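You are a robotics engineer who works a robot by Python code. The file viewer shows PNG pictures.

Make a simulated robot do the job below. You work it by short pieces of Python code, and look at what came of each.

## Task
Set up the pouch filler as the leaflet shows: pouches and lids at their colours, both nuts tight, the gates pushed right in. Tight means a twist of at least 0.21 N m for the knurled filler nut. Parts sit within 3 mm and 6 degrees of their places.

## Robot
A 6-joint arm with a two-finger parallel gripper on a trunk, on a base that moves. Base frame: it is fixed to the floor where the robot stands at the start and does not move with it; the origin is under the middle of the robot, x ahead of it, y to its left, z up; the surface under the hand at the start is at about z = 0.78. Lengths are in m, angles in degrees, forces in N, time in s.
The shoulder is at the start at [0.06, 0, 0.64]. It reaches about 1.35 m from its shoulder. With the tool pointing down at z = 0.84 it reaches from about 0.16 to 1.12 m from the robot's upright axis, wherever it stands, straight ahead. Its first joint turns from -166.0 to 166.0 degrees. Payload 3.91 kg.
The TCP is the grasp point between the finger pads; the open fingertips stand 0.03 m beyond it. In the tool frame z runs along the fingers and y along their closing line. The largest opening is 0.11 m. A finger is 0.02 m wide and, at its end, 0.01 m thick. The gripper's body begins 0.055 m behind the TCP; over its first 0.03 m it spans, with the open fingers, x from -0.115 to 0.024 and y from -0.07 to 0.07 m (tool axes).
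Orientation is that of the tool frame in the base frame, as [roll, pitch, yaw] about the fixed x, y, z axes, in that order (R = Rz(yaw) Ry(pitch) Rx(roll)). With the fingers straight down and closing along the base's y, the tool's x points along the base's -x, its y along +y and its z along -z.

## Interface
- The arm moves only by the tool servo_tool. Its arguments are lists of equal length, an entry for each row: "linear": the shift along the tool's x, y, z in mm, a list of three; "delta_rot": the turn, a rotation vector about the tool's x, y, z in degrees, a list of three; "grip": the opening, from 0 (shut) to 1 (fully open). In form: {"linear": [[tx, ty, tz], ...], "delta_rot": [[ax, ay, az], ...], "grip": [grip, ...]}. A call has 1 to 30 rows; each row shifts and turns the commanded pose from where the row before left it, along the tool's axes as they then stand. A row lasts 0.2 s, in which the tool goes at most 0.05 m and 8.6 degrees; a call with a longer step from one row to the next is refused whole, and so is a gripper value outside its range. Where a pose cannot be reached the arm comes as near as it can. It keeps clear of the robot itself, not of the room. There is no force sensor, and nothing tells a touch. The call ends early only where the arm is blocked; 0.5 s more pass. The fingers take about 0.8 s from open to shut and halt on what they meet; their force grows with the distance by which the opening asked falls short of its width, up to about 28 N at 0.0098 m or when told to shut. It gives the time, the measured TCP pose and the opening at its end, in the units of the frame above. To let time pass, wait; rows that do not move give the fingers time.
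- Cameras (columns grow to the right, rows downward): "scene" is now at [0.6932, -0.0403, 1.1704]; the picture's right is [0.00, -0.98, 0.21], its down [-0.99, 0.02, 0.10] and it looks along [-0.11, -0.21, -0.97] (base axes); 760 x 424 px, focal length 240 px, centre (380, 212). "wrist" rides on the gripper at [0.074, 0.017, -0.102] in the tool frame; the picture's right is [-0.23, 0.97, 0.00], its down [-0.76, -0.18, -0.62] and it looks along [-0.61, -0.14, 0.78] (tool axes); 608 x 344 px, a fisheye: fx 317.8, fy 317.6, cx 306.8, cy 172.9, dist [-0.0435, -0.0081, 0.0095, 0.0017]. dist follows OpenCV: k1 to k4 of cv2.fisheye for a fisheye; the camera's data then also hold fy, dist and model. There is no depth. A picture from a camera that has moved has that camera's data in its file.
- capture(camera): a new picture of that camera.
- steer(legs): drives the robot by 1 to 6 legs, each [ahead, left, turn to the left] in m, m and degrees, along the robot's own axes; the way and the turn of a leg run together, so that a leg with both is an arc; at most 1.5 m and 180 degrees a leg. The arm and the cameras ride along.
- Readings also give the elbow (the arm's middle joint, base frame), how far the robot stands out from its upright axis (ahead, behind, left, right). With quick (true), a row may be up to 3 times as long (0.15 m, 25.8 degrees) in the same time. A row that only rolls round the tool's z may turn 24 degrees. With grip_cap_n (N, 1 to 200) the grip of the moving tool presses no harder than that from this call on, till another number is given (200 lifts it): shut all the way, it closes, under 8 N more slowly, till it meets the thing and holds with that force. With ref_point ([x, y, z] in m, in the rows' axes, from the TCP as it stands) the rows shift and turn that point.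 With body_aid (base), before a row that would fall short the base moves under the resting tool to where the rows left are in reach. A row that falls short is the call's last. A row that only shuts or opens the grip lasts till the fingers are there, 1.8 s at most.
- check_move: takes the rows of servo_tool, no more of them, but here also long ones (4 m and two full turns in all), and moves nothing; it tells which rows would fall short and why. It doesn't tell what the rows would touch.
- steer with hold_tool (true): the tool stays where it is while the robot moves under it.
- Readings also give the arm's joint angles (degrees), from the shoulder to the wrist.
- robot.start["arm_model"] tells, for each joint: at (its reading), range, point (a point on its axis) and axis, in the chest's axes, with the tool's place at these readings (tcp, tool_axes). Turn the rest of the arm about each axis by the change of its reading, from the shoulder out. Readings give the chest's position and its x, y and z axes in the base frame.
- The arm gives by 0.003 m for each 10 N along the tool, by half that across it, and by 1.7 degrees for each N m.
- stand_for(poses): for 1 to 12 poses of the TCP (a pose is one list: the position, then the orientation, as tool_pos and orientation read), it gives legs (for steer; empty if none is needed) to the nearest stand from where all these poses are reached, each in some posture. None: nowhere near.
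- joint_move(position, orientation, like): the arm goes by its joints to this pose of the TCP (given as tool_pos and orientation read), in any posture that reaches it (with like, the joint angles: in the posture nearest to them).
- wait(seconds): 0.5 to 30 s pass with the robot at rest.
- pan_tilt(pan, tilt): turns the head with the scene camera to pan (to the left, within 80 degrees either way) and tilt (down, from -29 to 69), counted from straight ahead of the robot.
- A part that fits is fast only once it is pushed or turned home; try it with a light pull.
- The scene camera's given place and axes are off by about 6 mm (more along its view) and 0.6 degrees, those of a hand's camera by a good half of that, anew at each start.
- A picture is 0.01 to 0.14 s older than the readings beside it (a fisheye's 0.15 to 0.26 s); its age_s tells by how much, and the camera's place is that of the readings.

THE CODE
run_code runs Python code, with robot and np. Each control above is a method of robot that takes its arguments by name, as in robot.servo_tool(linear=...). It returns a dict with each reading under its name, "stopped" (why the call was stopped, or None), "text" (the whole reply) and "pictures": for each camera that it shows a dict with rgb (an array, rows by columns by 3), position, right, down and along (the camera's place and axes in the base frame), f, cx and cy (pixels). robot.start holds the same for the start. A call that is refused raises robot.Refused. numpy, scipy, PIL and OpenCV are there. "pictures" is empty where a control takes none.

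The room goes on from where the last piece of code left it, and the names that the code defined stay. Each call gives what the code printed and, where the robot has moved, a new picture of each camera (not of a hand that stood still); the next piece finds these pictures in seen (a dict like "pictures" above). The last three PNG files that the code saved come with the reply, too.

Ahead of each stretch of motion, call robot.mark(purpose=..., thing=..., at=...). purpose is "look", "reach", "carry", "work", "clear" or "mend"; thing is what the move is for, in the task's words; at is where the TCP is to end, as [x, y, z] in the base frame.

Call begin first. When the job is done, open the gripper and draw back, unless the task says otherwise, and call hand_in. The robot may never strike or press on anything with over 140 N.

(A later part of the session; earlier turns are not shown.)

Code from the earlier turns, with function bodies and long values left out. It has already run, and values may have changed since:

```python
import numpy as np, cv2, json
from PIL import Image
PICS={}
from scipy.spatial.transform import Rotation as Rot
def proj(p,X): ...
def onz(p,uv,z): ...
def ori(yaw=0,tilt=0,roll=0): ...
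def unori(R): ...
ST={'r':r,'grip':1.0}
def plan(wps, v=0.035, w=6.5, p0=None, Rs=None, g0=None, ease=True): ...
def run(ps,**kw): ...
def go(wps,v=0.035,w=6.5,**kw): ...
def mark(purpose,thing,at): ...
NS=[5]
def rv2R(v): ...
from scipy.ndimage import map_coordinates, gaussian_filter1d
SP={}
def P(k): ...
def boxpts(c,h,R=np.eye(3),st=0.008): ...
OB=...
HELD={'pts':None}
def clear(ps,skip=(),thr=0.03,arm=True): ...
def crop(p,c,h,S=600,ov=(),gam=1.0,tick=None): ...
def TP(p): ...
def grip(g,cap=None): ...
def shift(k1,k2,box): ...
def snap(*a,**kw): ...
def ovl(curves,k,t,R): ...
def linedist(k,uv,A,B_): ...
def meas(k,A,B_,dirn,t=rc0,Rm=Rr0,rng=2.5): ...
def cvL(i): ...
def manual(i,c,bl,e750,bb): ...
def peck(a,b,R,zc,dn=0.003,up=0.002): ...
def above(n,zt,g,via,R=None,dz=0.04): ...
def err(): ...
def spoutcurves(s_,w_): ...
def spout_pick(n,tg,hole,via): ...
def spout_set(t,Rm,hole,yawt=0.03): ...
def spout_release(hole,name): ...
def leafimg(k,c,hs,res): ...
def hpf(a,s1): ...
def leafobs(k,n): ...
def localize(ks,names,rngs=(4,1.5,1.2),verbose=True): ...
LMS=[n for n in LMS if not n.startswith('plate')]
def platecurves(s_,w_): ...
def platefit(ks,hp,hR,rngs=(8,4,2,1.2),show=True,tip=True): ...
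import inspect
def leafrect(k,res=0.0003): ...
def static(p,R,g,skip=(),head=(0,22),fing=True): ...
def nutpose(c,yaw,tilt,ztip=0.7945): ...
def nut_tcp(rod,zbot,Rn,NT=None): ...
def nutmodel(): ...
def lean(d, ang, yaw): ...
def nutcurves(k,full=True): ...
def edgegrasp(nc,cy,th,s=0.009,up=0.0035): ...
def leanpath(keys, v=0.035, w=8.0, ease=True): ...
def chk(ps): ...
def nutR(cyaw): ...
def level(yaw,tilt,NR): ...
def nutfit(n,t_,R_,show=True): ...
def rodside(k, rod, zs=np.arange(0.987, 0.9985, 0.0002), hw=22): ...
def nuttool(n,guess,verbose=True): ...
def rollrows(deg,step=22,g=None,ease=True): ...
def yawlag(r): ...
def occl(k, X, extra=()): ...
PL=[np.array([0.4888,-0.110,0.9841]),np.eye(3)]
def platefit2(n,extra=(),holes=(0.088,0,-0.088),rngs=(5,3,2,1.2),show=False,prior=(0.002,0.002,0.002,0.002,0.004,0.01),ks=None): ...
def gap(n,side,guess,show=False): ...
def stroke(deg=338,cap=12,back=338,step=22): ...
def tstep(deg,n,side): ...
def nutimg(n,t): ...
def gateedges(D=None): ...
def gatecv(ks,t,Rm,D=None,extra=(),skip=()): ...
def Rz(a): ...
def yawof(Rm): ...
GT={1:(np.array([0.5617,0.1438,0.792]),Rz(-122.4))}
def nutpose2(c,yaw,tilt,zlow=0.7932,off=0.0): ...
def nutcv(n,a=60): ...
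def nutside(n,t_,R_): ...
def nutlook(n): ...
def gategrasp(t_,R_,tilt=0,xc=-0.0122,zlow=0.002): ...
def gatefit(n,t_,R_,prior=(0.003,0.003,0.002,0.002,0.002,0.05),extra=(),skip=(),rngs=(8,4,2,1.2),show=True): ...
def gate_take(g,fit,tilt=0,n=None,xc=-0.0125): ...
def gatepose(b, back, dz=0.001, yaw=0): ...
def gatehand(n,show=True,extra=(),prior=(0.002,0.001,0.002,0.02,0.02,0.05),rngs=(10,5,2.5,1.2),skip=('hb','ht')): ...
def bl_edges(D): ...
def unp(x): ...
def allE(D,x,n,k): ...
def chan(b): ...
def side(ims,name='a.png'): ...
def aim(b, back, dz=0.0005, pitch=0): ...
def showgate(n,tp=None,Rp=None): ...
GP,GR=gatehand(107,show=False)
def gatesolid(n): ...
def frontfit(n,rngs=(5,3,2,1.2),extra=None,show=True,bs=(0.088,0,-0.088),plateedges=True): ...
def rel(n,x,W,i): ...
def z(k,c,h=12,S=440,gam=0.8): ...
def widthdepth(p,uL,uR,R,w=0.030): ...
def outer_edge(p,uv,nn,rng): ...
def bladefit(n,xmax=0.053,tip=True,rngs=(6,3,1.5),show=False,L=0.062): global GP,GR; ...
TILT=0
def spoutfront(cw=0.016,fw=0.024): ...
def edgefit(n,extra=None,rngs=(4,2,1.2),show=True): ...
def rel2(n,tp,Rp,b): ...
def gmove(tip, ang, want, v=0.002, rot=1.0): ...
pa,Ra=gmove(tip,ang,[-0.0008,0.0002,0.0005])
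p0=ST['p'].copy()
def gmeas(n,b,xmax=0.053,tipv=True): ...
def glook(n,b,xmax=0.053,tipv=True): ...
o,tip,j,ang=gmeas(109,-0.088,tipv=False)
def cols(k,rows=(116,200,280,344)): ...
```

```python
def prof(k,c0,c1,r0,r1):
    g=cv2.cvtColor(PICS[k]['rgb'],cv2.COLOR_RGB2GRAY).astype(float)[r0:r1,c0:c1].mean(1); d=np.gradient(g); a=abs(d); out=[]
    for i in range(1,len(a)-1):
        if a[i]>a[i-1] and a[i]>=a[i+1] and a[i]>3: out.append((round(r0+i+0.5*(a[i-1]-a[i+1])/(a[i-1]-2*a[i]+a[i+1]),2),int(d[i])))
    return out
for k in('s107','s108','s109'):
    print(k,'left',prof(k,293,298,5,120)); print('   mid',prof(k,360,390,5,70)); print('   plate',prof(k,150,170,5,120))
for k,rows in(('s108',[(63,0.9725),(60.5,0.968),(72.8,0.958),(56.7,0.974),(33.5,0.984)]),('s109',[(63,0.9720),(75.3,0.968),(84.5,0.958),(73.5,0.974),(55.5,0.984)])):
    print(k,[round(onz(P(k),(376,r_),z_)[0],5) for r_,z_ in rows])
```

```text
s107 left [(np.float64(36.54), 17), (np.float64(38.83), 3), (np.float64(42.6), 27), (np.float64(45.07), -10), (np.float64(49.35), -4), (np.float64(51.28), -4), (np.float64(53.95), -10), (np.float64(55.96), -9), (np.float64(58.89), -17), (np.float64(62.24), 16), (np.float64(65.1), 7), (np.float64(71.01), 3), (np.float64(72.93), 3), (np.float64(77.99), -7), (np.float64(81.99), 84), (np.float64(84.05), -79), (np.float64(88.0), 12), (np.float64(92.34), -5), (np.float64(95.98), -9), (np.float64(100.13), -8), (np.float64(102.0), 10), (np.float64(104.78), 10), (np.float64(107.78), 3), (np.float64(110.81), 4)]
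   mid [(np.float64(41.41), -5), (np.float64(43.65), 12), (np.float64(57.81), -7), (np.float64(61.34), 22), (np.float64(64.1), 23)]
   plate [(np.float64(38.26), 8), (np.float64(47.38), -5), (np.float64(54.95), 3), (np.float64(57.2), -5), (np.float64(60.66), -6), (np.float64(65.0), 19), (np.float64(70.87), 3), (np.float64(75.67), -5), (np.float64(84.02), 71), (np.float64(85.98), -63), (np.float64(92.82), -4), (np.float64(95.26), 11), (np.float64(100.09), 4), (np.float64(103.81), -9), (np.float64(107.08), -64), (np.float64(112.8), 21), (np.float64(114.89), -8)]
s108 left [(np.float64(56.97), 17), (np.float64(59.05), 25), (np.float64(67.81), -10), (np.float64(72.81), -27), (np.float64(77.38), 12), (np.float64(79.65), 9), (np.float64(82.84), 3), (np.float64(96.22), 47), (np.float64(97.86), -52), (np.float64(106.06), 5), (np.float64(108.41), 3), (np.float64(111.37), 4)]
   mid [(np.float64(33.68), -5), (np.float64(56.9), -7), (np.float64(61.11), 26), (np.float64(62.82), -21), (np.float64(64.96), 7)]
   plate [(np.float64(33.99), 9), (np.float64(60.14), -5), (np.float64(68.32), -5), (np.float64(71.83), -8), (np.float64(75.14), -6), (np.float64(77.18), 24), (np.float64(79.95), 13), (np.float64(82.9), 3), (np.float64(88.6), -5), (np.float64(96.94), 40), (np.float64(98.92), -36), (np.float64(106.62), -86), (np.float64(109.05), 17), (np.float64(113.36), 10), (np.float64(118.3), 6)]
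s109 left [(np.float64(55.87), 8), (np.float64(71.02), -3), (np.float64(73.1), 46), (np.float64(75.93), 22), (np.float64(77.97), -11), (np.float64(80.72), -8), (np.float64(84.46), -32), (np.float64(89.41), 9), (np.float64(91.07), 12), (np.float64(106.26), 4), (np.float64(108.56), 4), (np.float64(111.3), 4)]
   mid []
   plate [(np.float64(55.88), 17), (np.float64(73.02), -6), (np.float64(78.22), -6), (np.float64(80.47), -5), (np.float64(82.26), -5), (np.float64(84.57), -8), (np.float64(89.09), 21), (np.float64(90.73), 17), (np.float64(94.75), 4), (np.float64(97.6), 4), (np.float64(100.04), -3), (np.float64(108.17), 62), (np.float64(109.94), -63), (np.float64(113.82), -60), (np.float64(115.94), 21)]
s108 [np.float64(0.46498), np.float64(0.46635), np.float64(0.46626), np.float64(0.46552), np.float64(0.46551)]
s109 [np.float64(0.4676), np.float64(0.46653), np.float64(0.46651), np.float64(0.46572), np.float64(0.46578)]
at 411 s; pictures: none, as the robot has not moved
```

```python
GP=np.array([-0.01278,0.0001,0.03275]); GR=ori(0).T@rv2R(np.radians([0,1.87,0.5]))
p0=ST['p'].copy()
go([(p0+[0.005,0,0.0004],None,0,0.003),(p0+[0.025,0,0.0005],None,0,0.006)])
ks=snap(110); localize(ks,LMS); tp,Rp,cv=edgefit(110); print(tp,np.degrees(Rot.from_matrix(Rp).as_rotvec())); o,tip,j,ang=rel2(110,tp,Rp,-0.088); print(cols('s110',(280,344)))
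```

```text
t=413.2 tcp [ 0.4162 -0.1983  1.0023] ypr [-0.3  1.6  0.3] err_mm [-1.1 -1.1  0.6] w 0.0289 J [46.3, -17.8, 0.0, 113.8, 1.1, 82.8, -31.3] 
pics ['s110', 'w110'] pose [ 0.4168 -0.1982  1.0015] [-0.37  1.69  0.34] vs cmd [-0.5 -1.  -0.2] w 0.0289 head [0.1, 21.9]
loc 110 4 bad [] vs read [-0.1  0.2 -0.4] [-0.02  0.02  0.02] vs cmd [-0.6 -0.9 -0.6]
fit dx [ 0.09  0.44 -0.1 ] [-0.    0.06 -0.03] [('s110', 59, -0.0, 0.11), ('s110', 8, 0.1, 0.16), ('w110', 9, 0.0, 0.07), ('w110', 84, -0.1, 0.13), ('w110', 28, 0.2, 0.17), ('w110', 30, -0.1, 0.15)]
[ 0.48949019 -0.10985982  0.98389858] [-0.00183519  0.06252848 -0.09273646]
tip vs plate edge/floor [27.13  0.21  0.66] junction [-34.87  -0.07   0.8 ] ang [0.31 0.13 0.26]
[[309.35, 444.46], [316.24, 437.62]]
at 414 s; pictures: scene, wrist
```

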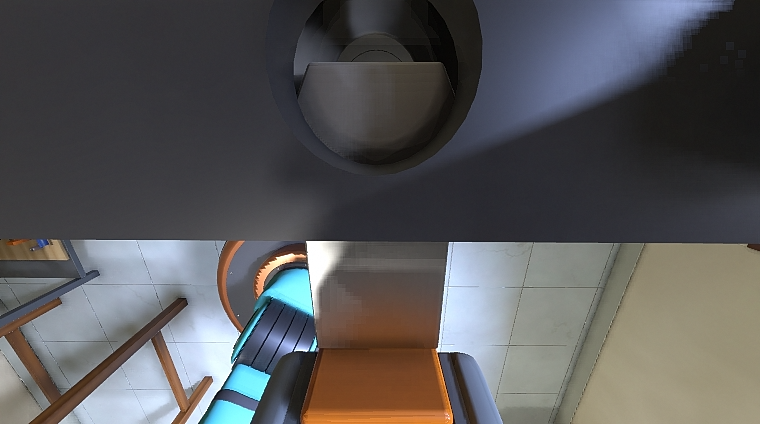

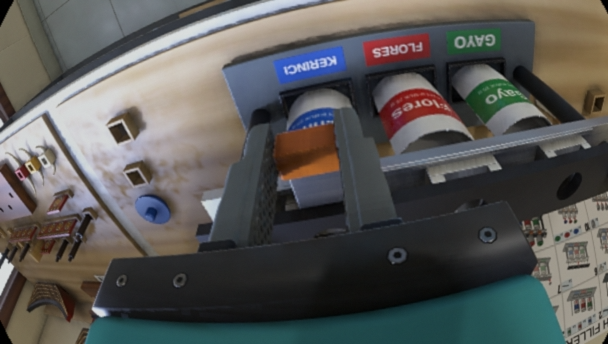

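```python
p0=ST['p'].copy()
go([(p0+[0.0328,0.0002,-0.0002],None,0)],v=0.007)
ks=snap(111); localize(ks,LMS); tp,Rp,cv=edgefit(111); print(tp,np.degrees(Rot.from_matrix(Rp).as_rotvec())); o,tip,j,ang=rel2(111,tp,Rp,-0.088)
def leafzoom(k,b0,b1,u0,u1,res=0.0001):
    bs=np.arange(b1,b0,-res); us=np.arange(u1,u0,-res); Bv,Uv=np.meshgrid(bs,us); o=np.array([0.728,0,0.794]); u=np.array([0.150,0,0.264]); u/=np.linalg.norm(u)
    uv=proj(P(k),o+Bv[...,None]*np.array([0,1,0])+Uv[...,None]*u).astype(np.float32); return cv2.remap(PICS[k]['rgb'],uv[...,0],uv[...,1],cv2.INTER_CUBIC)
Image.fromarray(np.vstack([leafzoom('s82',-0.045,0.06,0.015,0.07,0.00007),leafzoom('s61',0.05,0.155,0.015,0.07,0.00007)[:,:1500]])).save('b.png')
```

```text
t=415.3 tcp [ 0.4508 -0.1978  1.0005] ypr [-0.3  1.5  0.4] err_mm [ 0.7 -0.9 -1. ] w 0.0289 J [44.0, -15.0, 0.0, 111.6, 1.0, 82.1, -28.9] 
pics ['s111', 'w111'] pose [ 0.4508 -0.1973  1.0011] [-0.34  1.58  0.26] vs cmd [ 0.7 -0.3 -0.4] w 0.0289 head [0.1, 21.9]
loc 111 6 bad [] vs read [-0.3  0.  -0.1] [0.   0.01 0.01] vs cmd [ 0.3 -0.3 -0.5]
fit dx [ 0.28  0.65 -0.13] [-0.    0.04 -0.05] [('s111', 75, -0.0, 0.12), ('s111', 36, -0.0, 0.13), ('s111', 27, 0.5, 0.73), ('w111', 42, 0.1, 0.14), ('w111', 87, -0.1, 0.18), ('w111', 30, 0.2, 0.21), ('w111', 30, -0.0, 0.07), ('w111', 16, -0.1, 0.44), ('w111', 11, 0.2, 0.21), ('w111', 10, 0.1, 0.12)]
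[ 0.48967778 -0.10964706  0.98387236] [-0.00106478  0.0363214  -0.10500112]
tip vs plate edge/floor [60.61  0.85  0.47] junction [-1.39  0.54  0.75] ang [0.26 0.26 0.28]
at 416 s; pictures: scene, wrist, b.png
```

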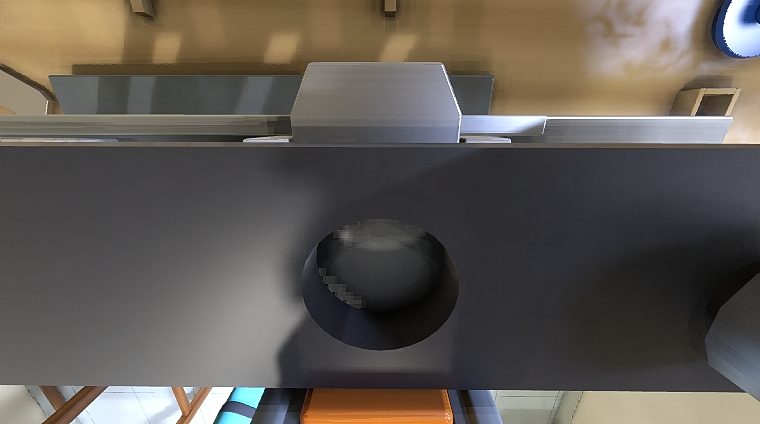

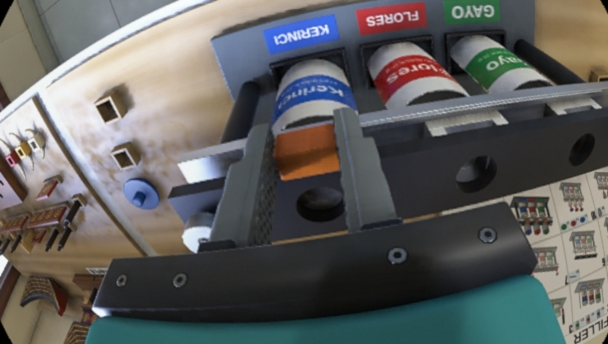

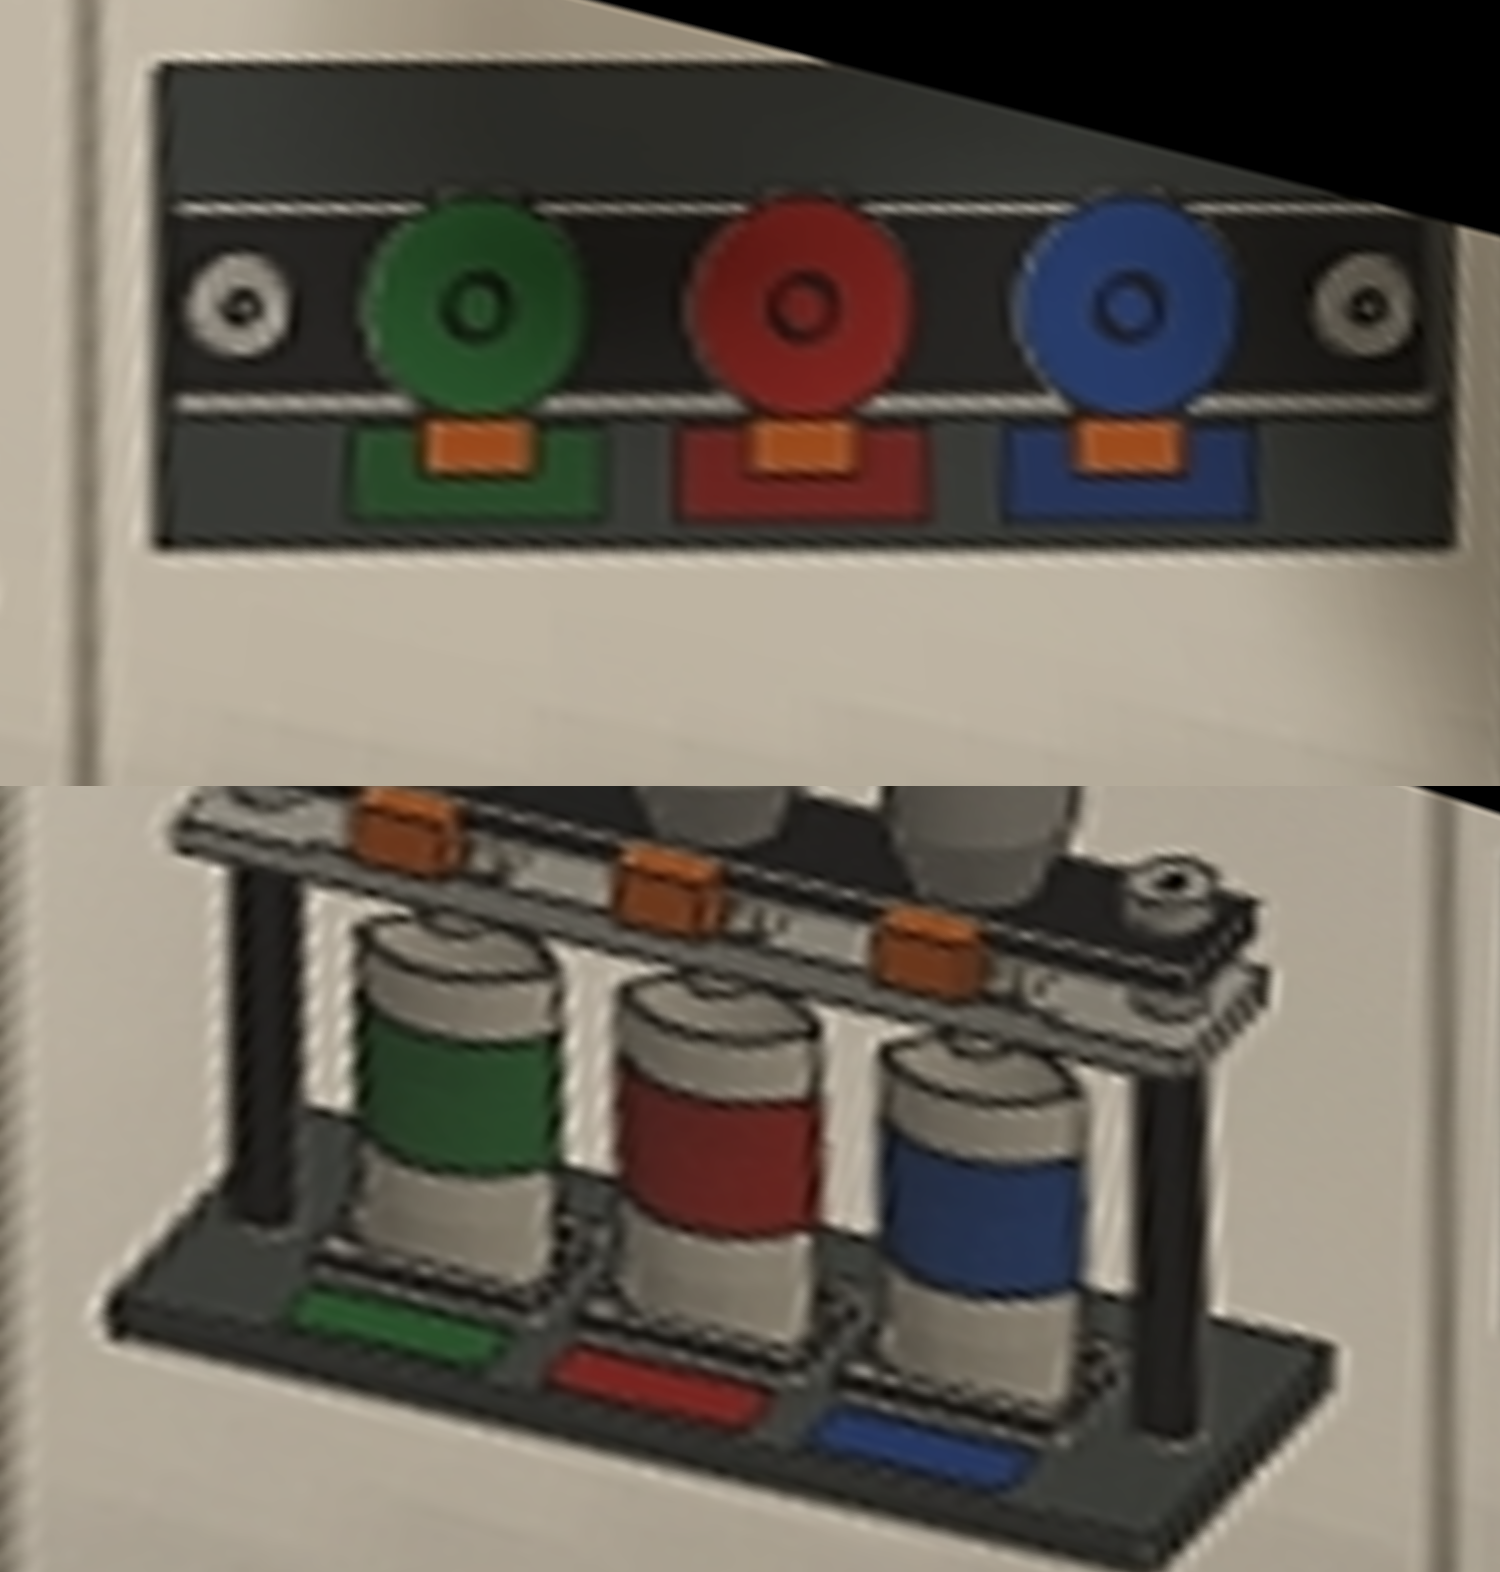

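```python
o_=np.array([0.728,0,0.794]); u_=np.array([0.150,0,0.264]); u_/=np.linalg.norm(u_)
def bestview(b,u,n=6):
    X=o_+[0,b,0]+u*u_; out=[]
    for k in PICS:
        p=P(k); PICS[k].setdefault('w',0.11)
        pts=np.array([X+[0,db,0]+du*u_ for db in(-0.03,0.03) for du in(-0.02,0.02)])
        if occl(k,pts).any() or (p['position']-X)@np.array([-0.87,0,0.49])<0.02: continue
        J=np.array([proj(p,X+[0,0.001,0])-proj(p,X),proj(p,X+0.001*u_)-proj(p,X)]); s_=np.linalg.svd(J)[1]; out.append((round(s_[1]*(1 if k[0]=='s' else 0.7),2),k))
    return sorted(out,reverse=True)[:n]
print(bestview(0.10,0.05)); print(bestview(-0.02,0.185)); print(bestview(0.0,0.14)); print(bestview(0.0,0.05)); print(bestview(0.3,0.05))
```

```text
[(np.float64(1.17), 's61'), (np.float64(1.12), 's60'), (np.float64(1.11), 's59'), (np.float64(1.04), 's82'), (np.float64(1.03), 's67'), (np.float64(1.03), 's58')]
[(np.float64(0.83), 's0'), (np.float64(0.78), 's1'), (np.float64(0.72), 's5'), (np.float64(0.67), 's2'), (np.float64(0.5), 'w45'), (np.float64(0.5), 'w44')]
[(np.float64(0.71), 's0'), (np.float64(0.66), 's1'), (np.float64(0.62), 's5'), (np.float64(0.59), 's2'), (np.float64(0.51), 'w71'), (np.float64(0.5), 'w70')]
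[(np.float64(0.9), 's18'), (np.float64(0.89), 's26'), (np.float64(0.88), 's16'), (np.float64(0.87), 's67'), (np.float64(0.86), 's17'), (np.float64(0.84), 's91')]
[(np.float64(0.73), 's72'), (np.float64(0.7), 's64'), (np.float64(0.68), 's61'), (np.float64(0.66), 's60'), (np.float64(0.65), 's59'), (np.float64(0.62), 's81')]
at 416 s; pictures: none, as the robot has not moved
```

```python
def stack(ks,b0,b1,u0,u1,res):
    ims=[leafzoom(k,b0,b1,u0,u1,res).astype(np.float32) for k in ks]; ref=cv2.cvtColor(ims[0],cv2.COLOR_RGB2GRAY); out=[ims[0]]
    for im in ims[1:]:
        Mx=np.eye(2,3,dtype=np.float32)
        try:
            cc,Mx=cv2.findTransformECC(ref,cv2.cvtColor(im,cv2.COLOR_RGB2GRAY),Mx,cv2.MOTION_AFFINE,(3,100,1e-5),None,15)
            if cc>0.85: w=cv2.warpAffine(im,Mx,ref.shape[::-1],flags=cv2.INTER_CUBIC+cv2.WARP_INVERSE_MAP,borderMode=cv2.BORDER_REPLICATE); out.append(w*ims[0].mean((0,1))/w.mean((0,1)))
        except Exception as e: pass
    print(len(out)); m=np.mean(out,0); m=m+1.0*(m-cv2.GaussianBlur(m,(0,0),0.0006/res)); return np.clip(255*(np.clip(m,0,255)/m.max())**0.8,0,255).astype(np.uint8)
fin=stack(['s61','s60','s59','s82','s67','s58','s65','s80'],0.05,0.155,0.012,0.105,0.00008); Image.fromarray(fin).save('a.png')
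st8=stack(['s0','s1','s5','s2'],-0.05,0.055,0.105,0.195,0.00008); Image.fromarray(st8).save('b.png')
```

```text
1
4
at 416 s; pictures: a.png, b.png
```

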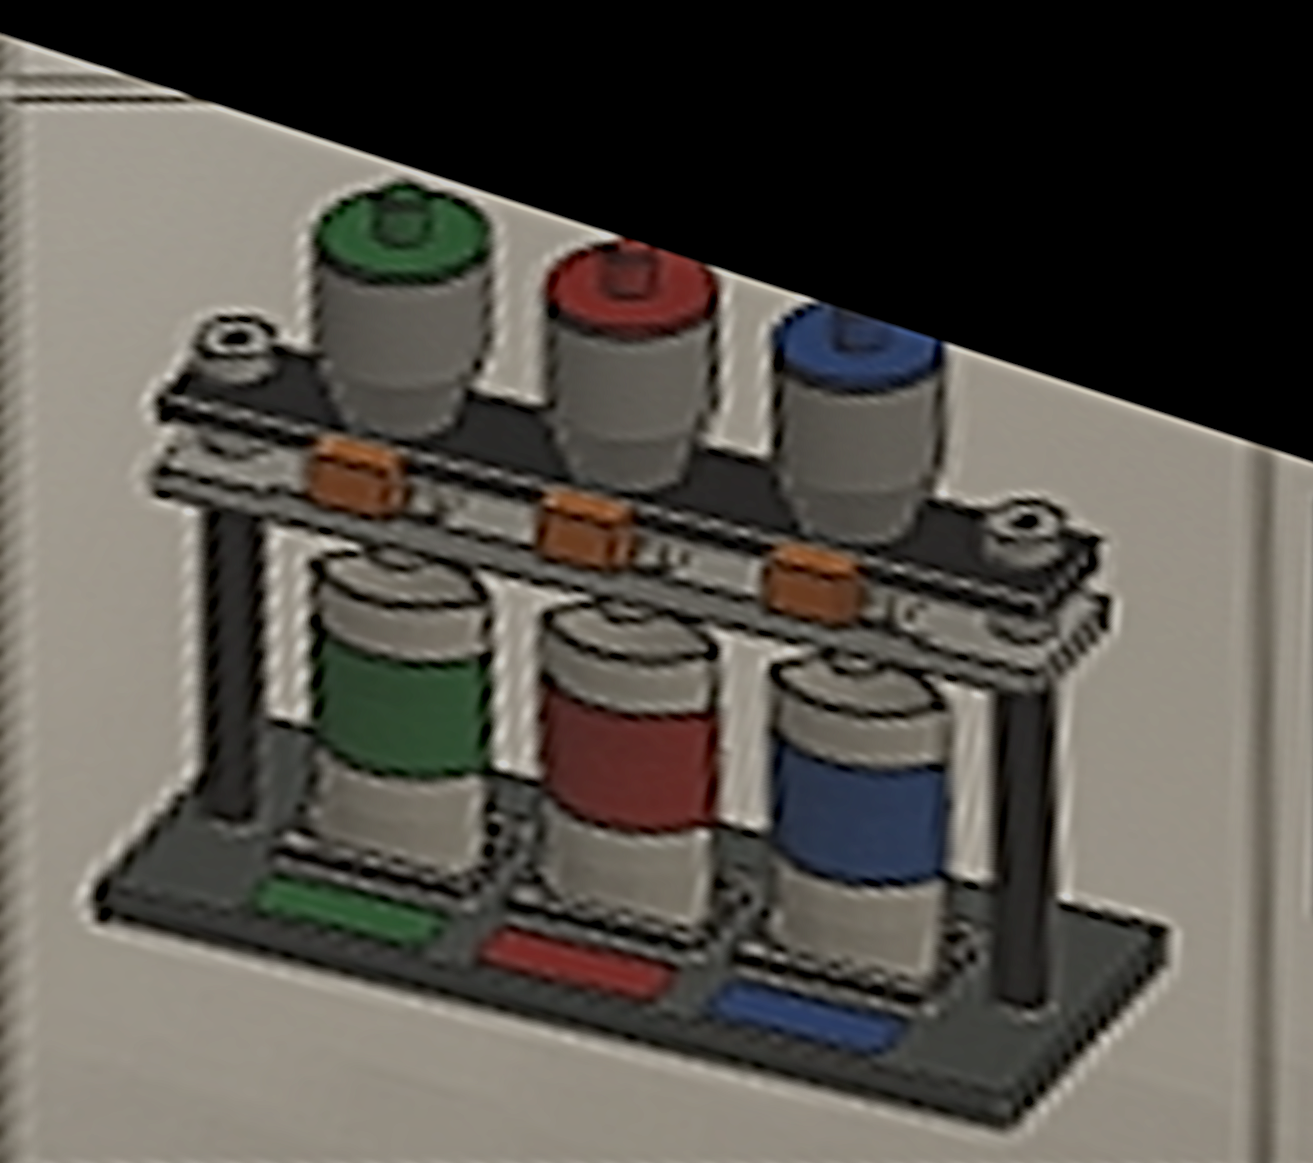

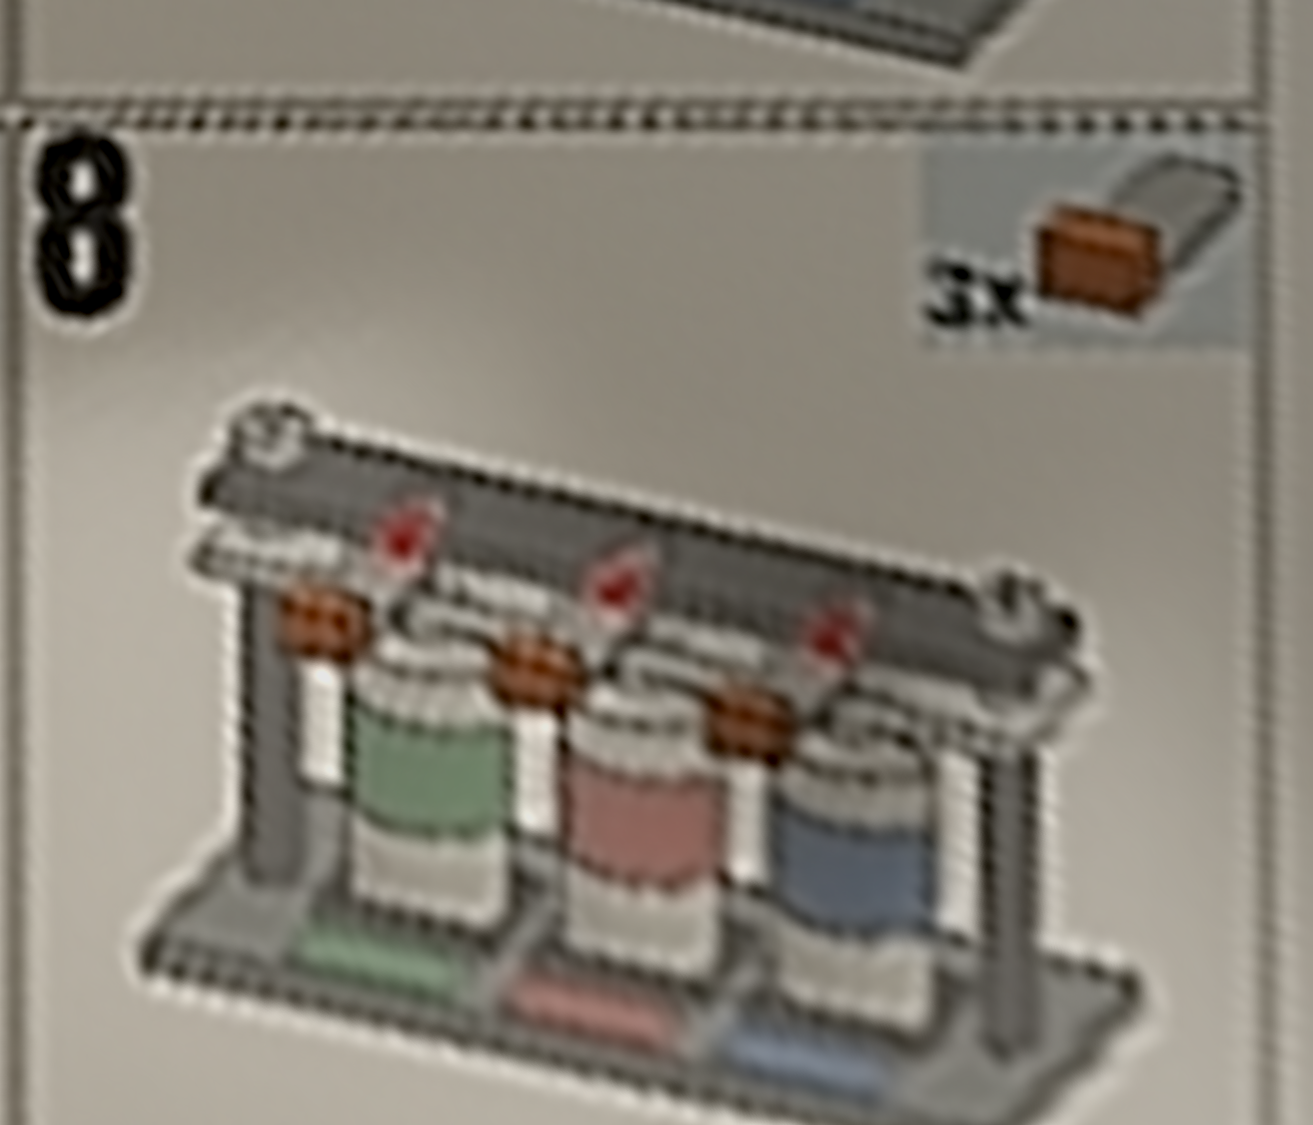

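```python
ims=[]
for k in['s82','s83','s67','s65','s26','s61','s68']:
    im=leafzoom(k,-0.045,0.06,0.03,0.07,0.00007).astype(np.float32)
    r_,g_,b_=im[...,0],im[...,1],im[...,2]; s_=im.sum(-1)+1
    # orange score and lid colours
    orange=np.clip((r_-b_)/s_,0,1)*np.clip((g_-b_)/s_,0,1)*(r_>g_*1.3)
    out=[]
    for name,m in(('g',(g_>1.25*r_)&(g_>1.2*b_)),('b',(b_>1.5*r_)&(b_>1.25*g_))):
        m=m.copy(); m[405:]=0; n_,lab,st,ce=cv2.connectedComponentsWithStats(m.astype(np.uint8)); 
        if n_<2: continue
        i=1+np.argmax(st[1:,4]); out.append((name,st[i,:4].tolist()))
    print(k,out)
    ims.append(np.clip(im*255/np.percentile(im,99),0,255).astype(np.uint8))
Image.fromarray(np.vstack([ims[i][100:560] for i in(0,1,2)])).save('a.png')
```

```text
s82 [('g', [362, 195, 233, 210]), ('b', [1022, 196, 221, 209])]
s83 [('g', [358, 195, 238, 210]), ('b', [1025, 199, 221, 206])]
s67 [('g', [349, 190, 239, 215]), ('b', [1007, 195, 229, 210])]
s65 [('g', [363, 189, 238, 216]), ('b', [1019, 192, 232, 213])]
s26 [('g', [355, 194, 246, 211]), ('b', [1026, 196, 225, 209])]
s61 [('g', [365, 195, 229, 210]), ('b', [1023, 313, 197, 92])]
s68 [('b', [1029, 198, 221, 207])]
at 416 s; pictures: a.png
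```

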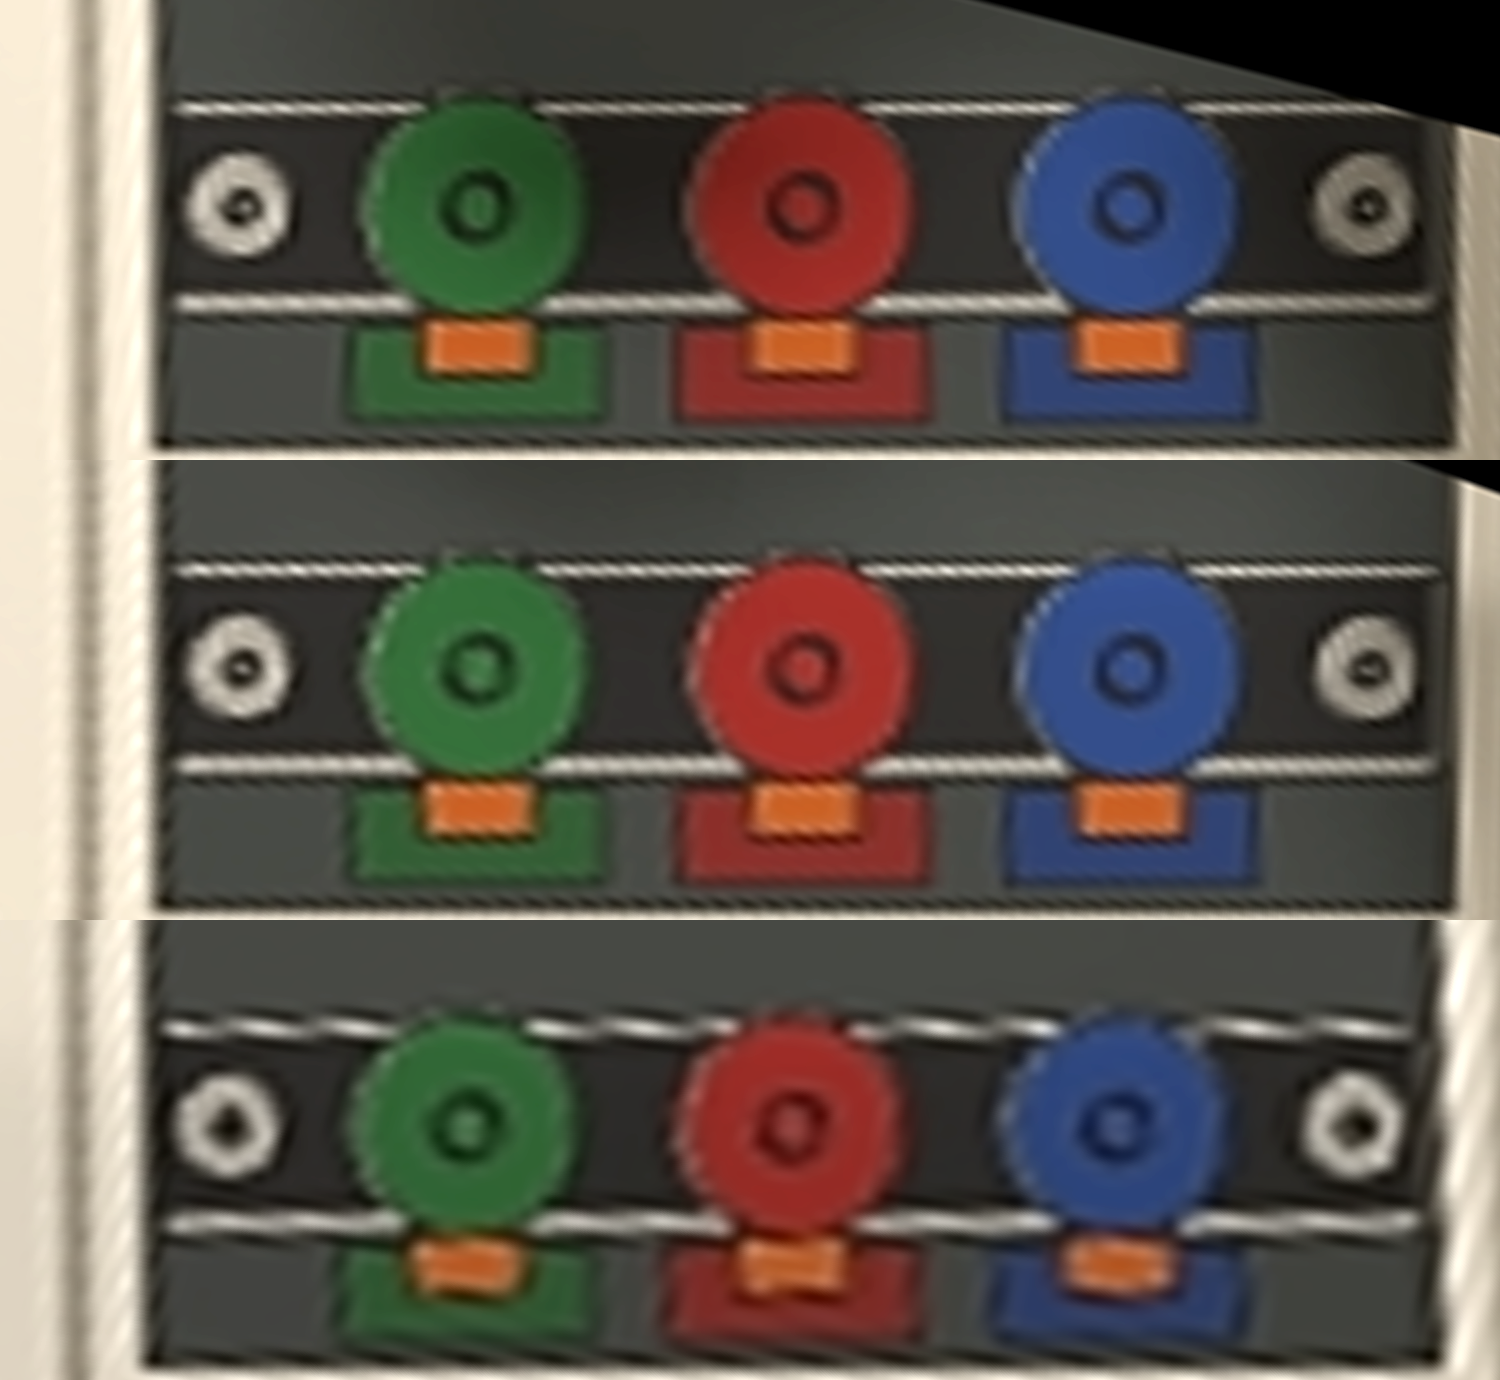

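```python
p0=ST['p'].copy(); mark('mend','gate',p0+[-0.005,0,0])
go([(p0+[-0.0056,-0.0001,-0.0002],None,0)],v=0.003)
ks=snap(112); localize(ks,LMS); tp,Rp,cv=edgefit(112); print(tp,np.degrees(Rot.from_matrix(Rp).as_rotvec())); o,tip,j,ang=rel2(112,tp,Rp,-0.088)
def tipback(n,tp):
    k='s%d'%n; p=P(k); X=np.array([tp[0]+0.024+0.008,SP[n][0][1],tp[2]-0.0115]); u=proj(p,X); print('edges',[(float(r_),d_,round(float((onz(p,(u[0],r_),X[2])[0]-tp[0])*1000),2)) for r_,d_ in prof(k,int(u[0])-15,int(u[0])+15,max(1,int(u[1])-35),int(u[1])+25)])
tipback(112,tp)
```

```text
t=416.7 tcp [ 0.4442 -0.1982  1.0017] ypr [-0.3  1.7  0.3] err_mm [-0.3 -1.2  0.4] w 0.0289 J [44.4, -15.5, 0.0, 112.0, 1.1, 82.1, -29.4] 
pics ['s112', 'w112'] pose [ 0.4449 -0.1977  1.0021] [-0.33  1.63  0.28] vs cmd [ 0.4 -0.6  0.8] w 0.0289 head [0.1, 21.9]
loc 112 4 bad [] vs read [-0.1 -0.2 -0.5] [-0.04  0.03 -0.  ] vs cmd [ 0.2 -0.8  0.2]
fit dx [0.09 0.35 0.32] [-0.02  0.05 -0.04] [('s112', 74, 0.0, 0.12), ('s112', 35, -0.1, 0.18), ('s112', 26, 0.1, 0.4), ('w112', 55, 0.1, 0.14), ('w112', 83, -0.1, 0.14), ('w112', 30, 0.2, 0.25), ('w112', 30, -0.2, 0.16), ('w112', 11, 0.1, 0.18), ('w112', 7, 0.1, 0.09), ('w112', 10, -0.2, 0.17)]
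[ 0.48948969 -0.10995202  0.98431944] [-0.01664141  0.04715599 -0.09692862]
tip vs plate edge/floor [55.12  0.45  0.54] junction [-6.88  0.15  0.78] ang [0.25 0.22 0.28]
edges [(56.0, -8, 31.87), (61.5, 32, 31.08)]
at 417 s; pictures: scene, wrist
```

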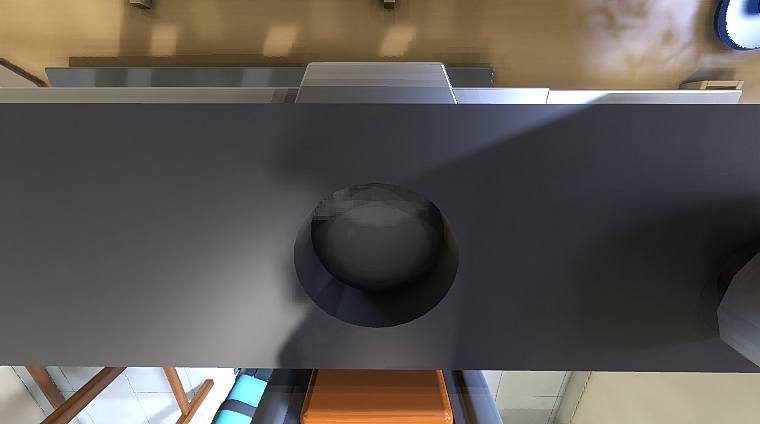

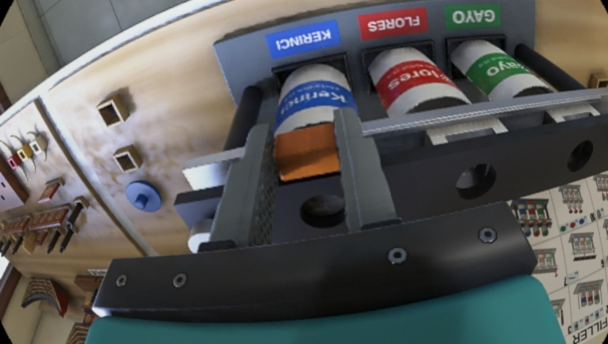

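```python
def gate_release(b,name):
    HELD['pts']=None; j=PL[0]+PL[1]@[-0.031,b,-0.016]
    OB[name]=('box',j+[-0.007,0,0.01],np.array([0.007,0.015,0.01]),PL[1]); OB[name+'b']=('box',j+[0.031,0,0.0025],np.array([0.031,0.015,0.0025]),PL[1])
    mark('clear','gate',ST['p']+[0,0,0.04]); grip(0.40)
GT[3]=(np.array([0.7914,-0.1410,0.792]),Rz(-27.45))
p0=ST['p'].copy(); tg,Rg=gategrasp(*GT[3]); yg=yawof(GT[3][1]); y0=unori(ST['R'])[0]
gate_release(-0.088,'gR')
ps=leanpath([(p0,180,1.5,y0,0.40),(p0+[0,0,0.05],180,1,y0,0.42),(np.array([0.58,-0.185,1.06]),180,0,-12,0.42),(tg+[-0.03,-0.025,0.11],180,0,yg+2,0.42),(tg+[0,-0.003,0.032],180,0,yg,0.42)])
clear(ps+plan([(tg,Rg,0.42)],p0=ps[-1][0],Rs=Rg,g0=0.42))
run(ps[:2]); ks=snap(113); localize(ks,LMS); tp,Rp,cv=edgefit(113,extra=[]); tipback(113,tp)
```

```text
t=417.7 tcp [ 0.444  -0.1992  1.0024] ypr [-0.3  1.6  0.3] err_mm [-0.6 -2.2  1.1] w 0.0438 J [44.4, -15.4, 0.0, 111.8, 1.1, 82.2, -29.4] 
rows 17 endq [27. 17. 96.  0. 68. 16.] fing-table 2@16; fing-gR 6@0; fing-gate3h 7@16; fing-gate3 8@16; fing-plate 9@0; fing-gRb 10@0; fing-sp3 12@0; fing-rail 19@0; body-leaflet 21@16
t=418.8 tcp [ 0.4437 -0.1975  1.0514] ypr [-0.4  0.9 -0.1] err_mm [-0.8 -0.4  0.6] w 0.046 J [44.0, -15.5, 0.0, 106.8, 0.3, 87.6, -28.8] 
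pics ['s113', 'w113'] pose [ 0.4438 -0.1968  1.051 ] [-0.33  0.94 -0.13] vs cmd [-0.8  0.3  0.2] w 0.046 head [0.1, 21.9]
loc 113 6 bad [] vs read [-0.3  0.  -0.2] [-0.01  0.02  0.01] vs cmd [-1.1  0.3  0. ]
fit dx [ 0.32  0.22 -0.23] [ 0.04  0.1  -0.06] [('s113', 111, -0.0, 0.12), ('s113', 72, -0.0, 0.12), ('s113', 28, 0.0, 0.47), ('s113', 29, 0.4, 0.42), ('s113', 5, -0.0, 0.08), ('w113', 102, -0.0, 0.11), ('w113', 123, -0.2, 0.19), ('w113', 84, 0.2, 0.16), ('w113', 28, -0.0, 0.16), ('w113', 26, 0.0, 0.13), ('w113', 28, -0.0, 0.21)]
edges [(61.38, -6, 39.37), (64.25, -8, 38.52), (69.21, -6, 37.03), (73.66, 13, 35.68), (88.96, 19, 30.92), (91.27, -12, 30.18)]
at 419 s; pictures: scene, wrist
```

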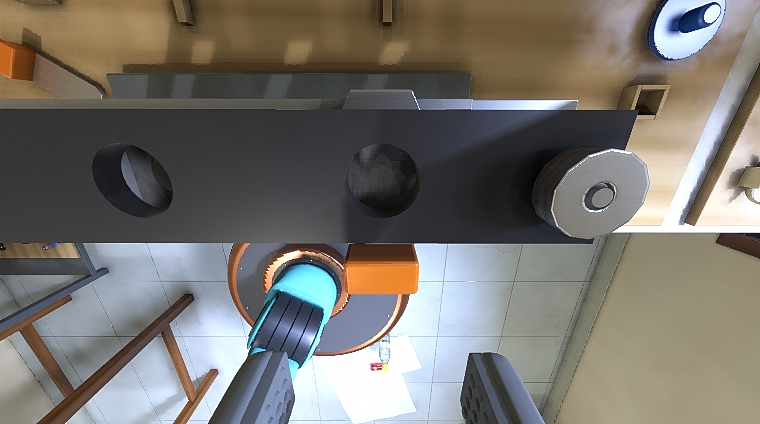

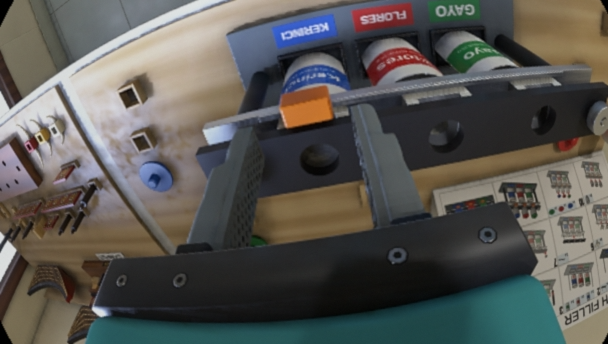

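```python
mark('reach','gate',tg); run(ps[2:]); ks=snap(114); localize(ks,LMS)
g3=gatefit(114,*GT[3],skip=('ht',))
```

```text
t=423.5 tcp [ 0.7812 -0.1368  0.8562] ypr [-27.2   0.4  -0.3] err_mm [0.7 1.6 0.2] w 0.046 J [26.7, 15.3, 0.0, 93.8, -0.1, 70.4, 15.5] 
pics ['s114', 'w114'] pose [ 0.7817 -0.1363  0.8561] [-27.36   0.38  -0.07] vs cmd [1.1 2.1 0.1] w 0.046 head [0.1, 21.9]
loc 114 0 bad [] vs read [0. 0. 0.] [0. 0. 0.] vs cmd [1.1 2.1 0.1]
gate [ 0.7922 -0.1409  0.7911] yaw -27.32 tip z 0.7912 roll -0.01
at 424 s; pictures: scene, wrist, a.png
```

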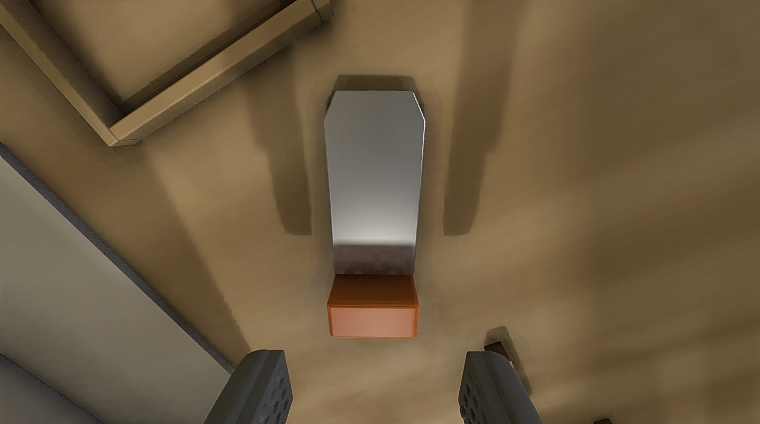

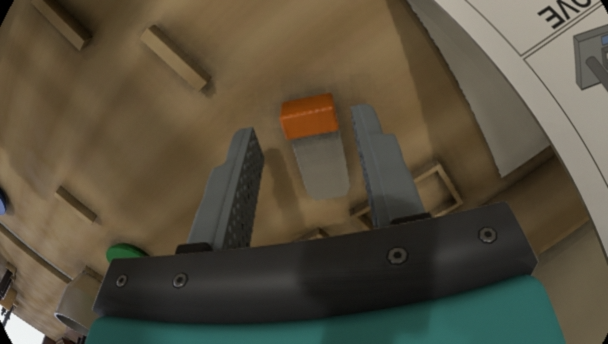

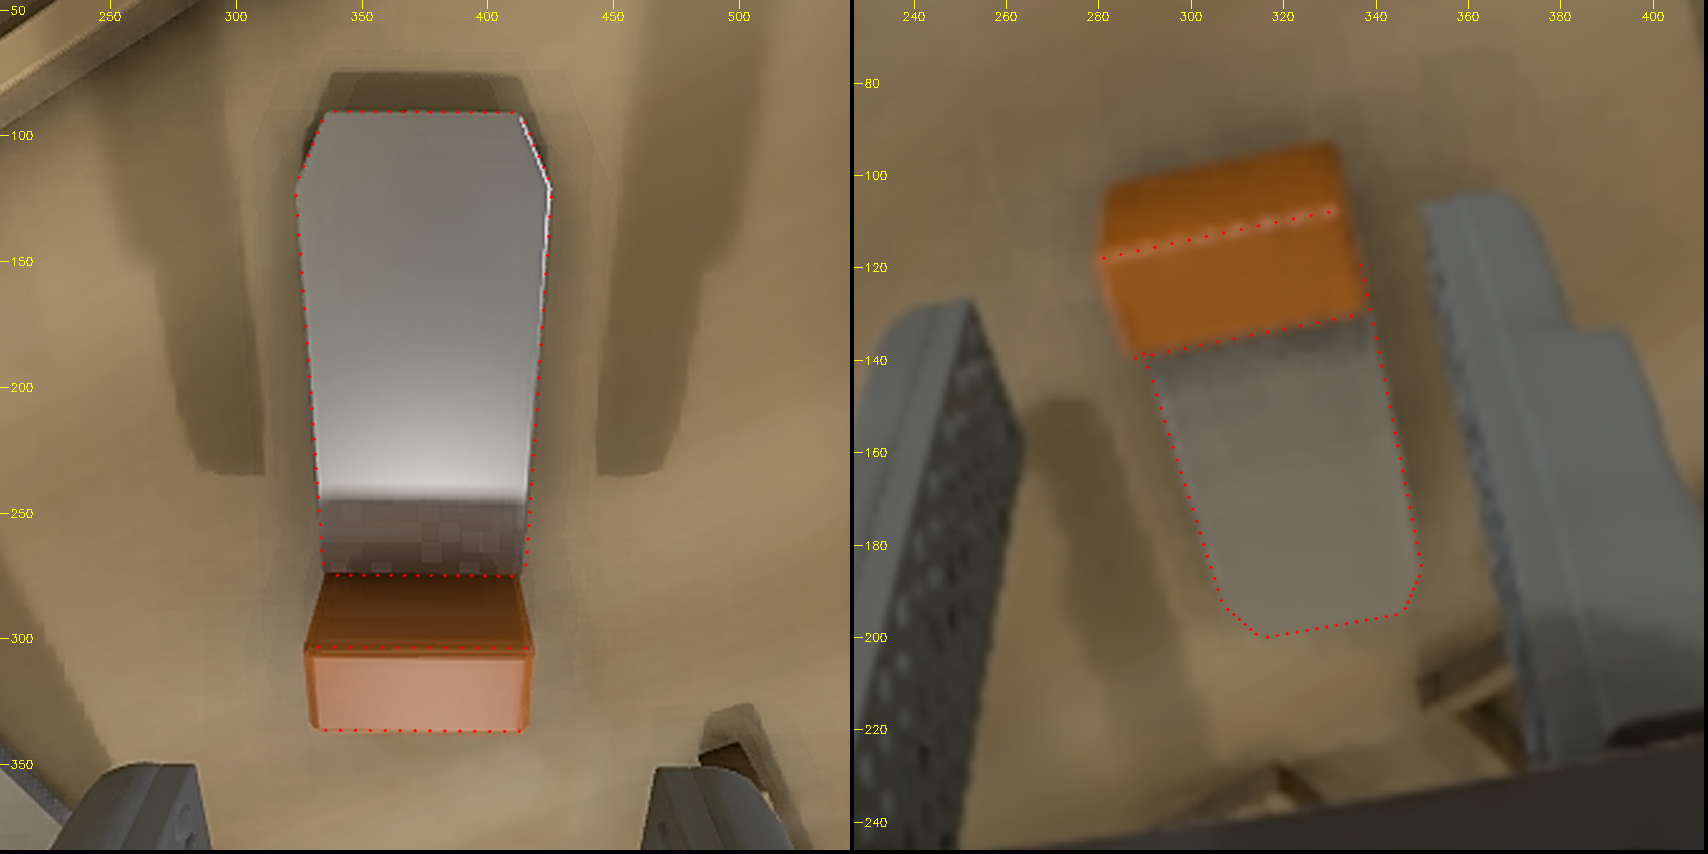

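```python
g3=(np.array([g3[0][0],g3[0][1],0.7916]),g3[1])
GP,GR=gate_take(3,g3); ks=snap(115); P(ks[0]); bladefit(115)
HELD['pts']=np.vstack([GP+boxpts([0.031,0,0.0025],[0.031,0.015,0.0025])@GR.T,GP+boxpts([-0.007,0,0.01],[0.007,0.015,0.01])@GR.T])
def droop(deg):
    global GP,GR
    c_=np.array([-0.003,0,0.021]); Q=ori(0,TILT).T@rv2R(np.radians([0,deg,0]))@ori(0,TILT); GP=c_+Q@(GP-c_); GR=Q@GR
droop(1.8); print(GP)
PL[0]=np.array([0.4896,-0.1099,0.9840]); PL[1]=Rz(-0.08)
hv,Rh=gatepose(0,0.062+0.005,dz=0.0008); yh,th,_=unori(Rh); print(hv,unori(Rh)); p0=ST['p'].copy(); y0=unori(ST['R'])[0]
ps=leanpath([(p0,180,0,y0,0),(p0+[-0.006,-0.003,0.04],180,0,y0+1,0),(np.array([0.66,-0.135,1.02]),180,0,-16,0),(np.array([0.50,-0.115,1.07]),180,th/2,-5,0),(hv+[-0.006,0,0.05],180,th,yh,0),(hv+[-0.006,0,0.012],180,th,yh,0)],v=0.035,w=7.5)
ps+=plan([(hv,Rh,0)],p0=ps[-1][0],Rs=ps[-1][1],g0=0,v=0.008)
clear(ps)
```

```text
err [1.1 2.1 0.1] -0.09
t=425.1 tcp [ 0.7806 -0.1368  0.8251] ypr [-27.4   0.3  -0. ] err_mm [0.6 0.5 1.6] w 0.0431 J [26.8, 16.1, 0.0, 96.1, -0.1, 67.4, 15.4] 
t=425.7 tcp [ 0.7809 -0.1371  0.8233] ypr [-27.4   0.3  -0. ] err_mm [ 0.9  0.2 -0.2] w 0.029 J [26.8, 16.2, 0.0, 96.0, -0.1, 67.5, 15.4] 
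pics ['s115', 'w115'] pose [ 0.7812 -0.1363  0.8241] [-27.35   0.1   -0.11] vs cmd [1.2 1.  0.6] w 0.029 head [0.1, 21.9]
blade in hand [-11.63   0.22  31.96] tip [-73.63   0.89  32.06] rot [0.02 0.09 0.63] res [0.08, 0.16, 0.12, 0.1] 100
[-0.01128082  0.00021517  0.03222838]
[ 0.38626132 -0.10982658  1.00063902] [-0.70510399  1.88924274 -0.01723102]
rows 21 endq [ 36. -24. 119.   1.  84. -21.] held-plate 4@20; held-sp2 5@20; held-table 8@0; fing-table 10@0; held-rail 10@20; body-leaflet 23@0
at 426 s; pictures: scene, wrist
```

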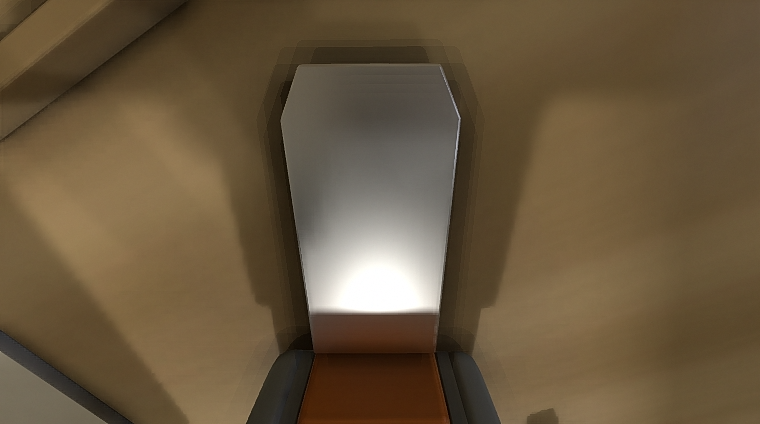

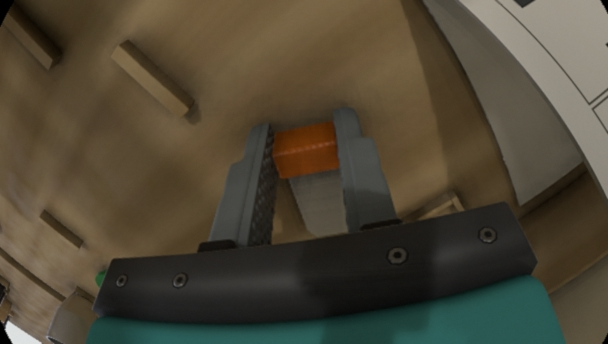

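```python
mark('carry','gate',hv); run(ps); o,tip,j,ang=glook(116,0)
```

```text
t=431.5 tcp [ 0.3858 -0.1117  1.0001] ypr [-0.6  2.   0.1] err_mm [-0.5 -1.8 -0.5] w 0.029 J [36.5, -24.7, 0.0, 118.7, 0.9, 84.1, -21.0] 
pics ['s116', 'w116'] pose [ 0.3855 -0.1109  0.9999] [-0.72  1.97  0.11] vs cmd [-0.8 -1.  -0.7] w 0.029 head [0.1, 21.9]
loc 116 2 bad [] vs read [ 0.1 -0.1  0. ] [-0.   -0.01 -0.02] vs cmd [-0.6 -1.2 -0.7]
blade in hand [-11.73   0.25  31.87] tip [-73.73   0.71  32.58] rot [0.02 0.66 0.42] res [0.54, 0.13, 0.09, 0.33] 100
fit dx [ 0.   -0.88  0.07] [-0.    0.    0.02] [('s116', 53, 0.0, 0.15), ('w116', 2, 0.4, 0.4), ('w116', 12, -0.2, 0.17), ('w116', 11, 0.1, 0.08)]
plate [ 0.4896 -0.1108  0.9841]
tip vs plate edge/floor [-5.17 -0.43  1.86] junction [-67.16  -0.16   0.43] ang [ 0.12 -1.32 -0.25]
at 432 s; pictures: scene, wrist, a.png
```

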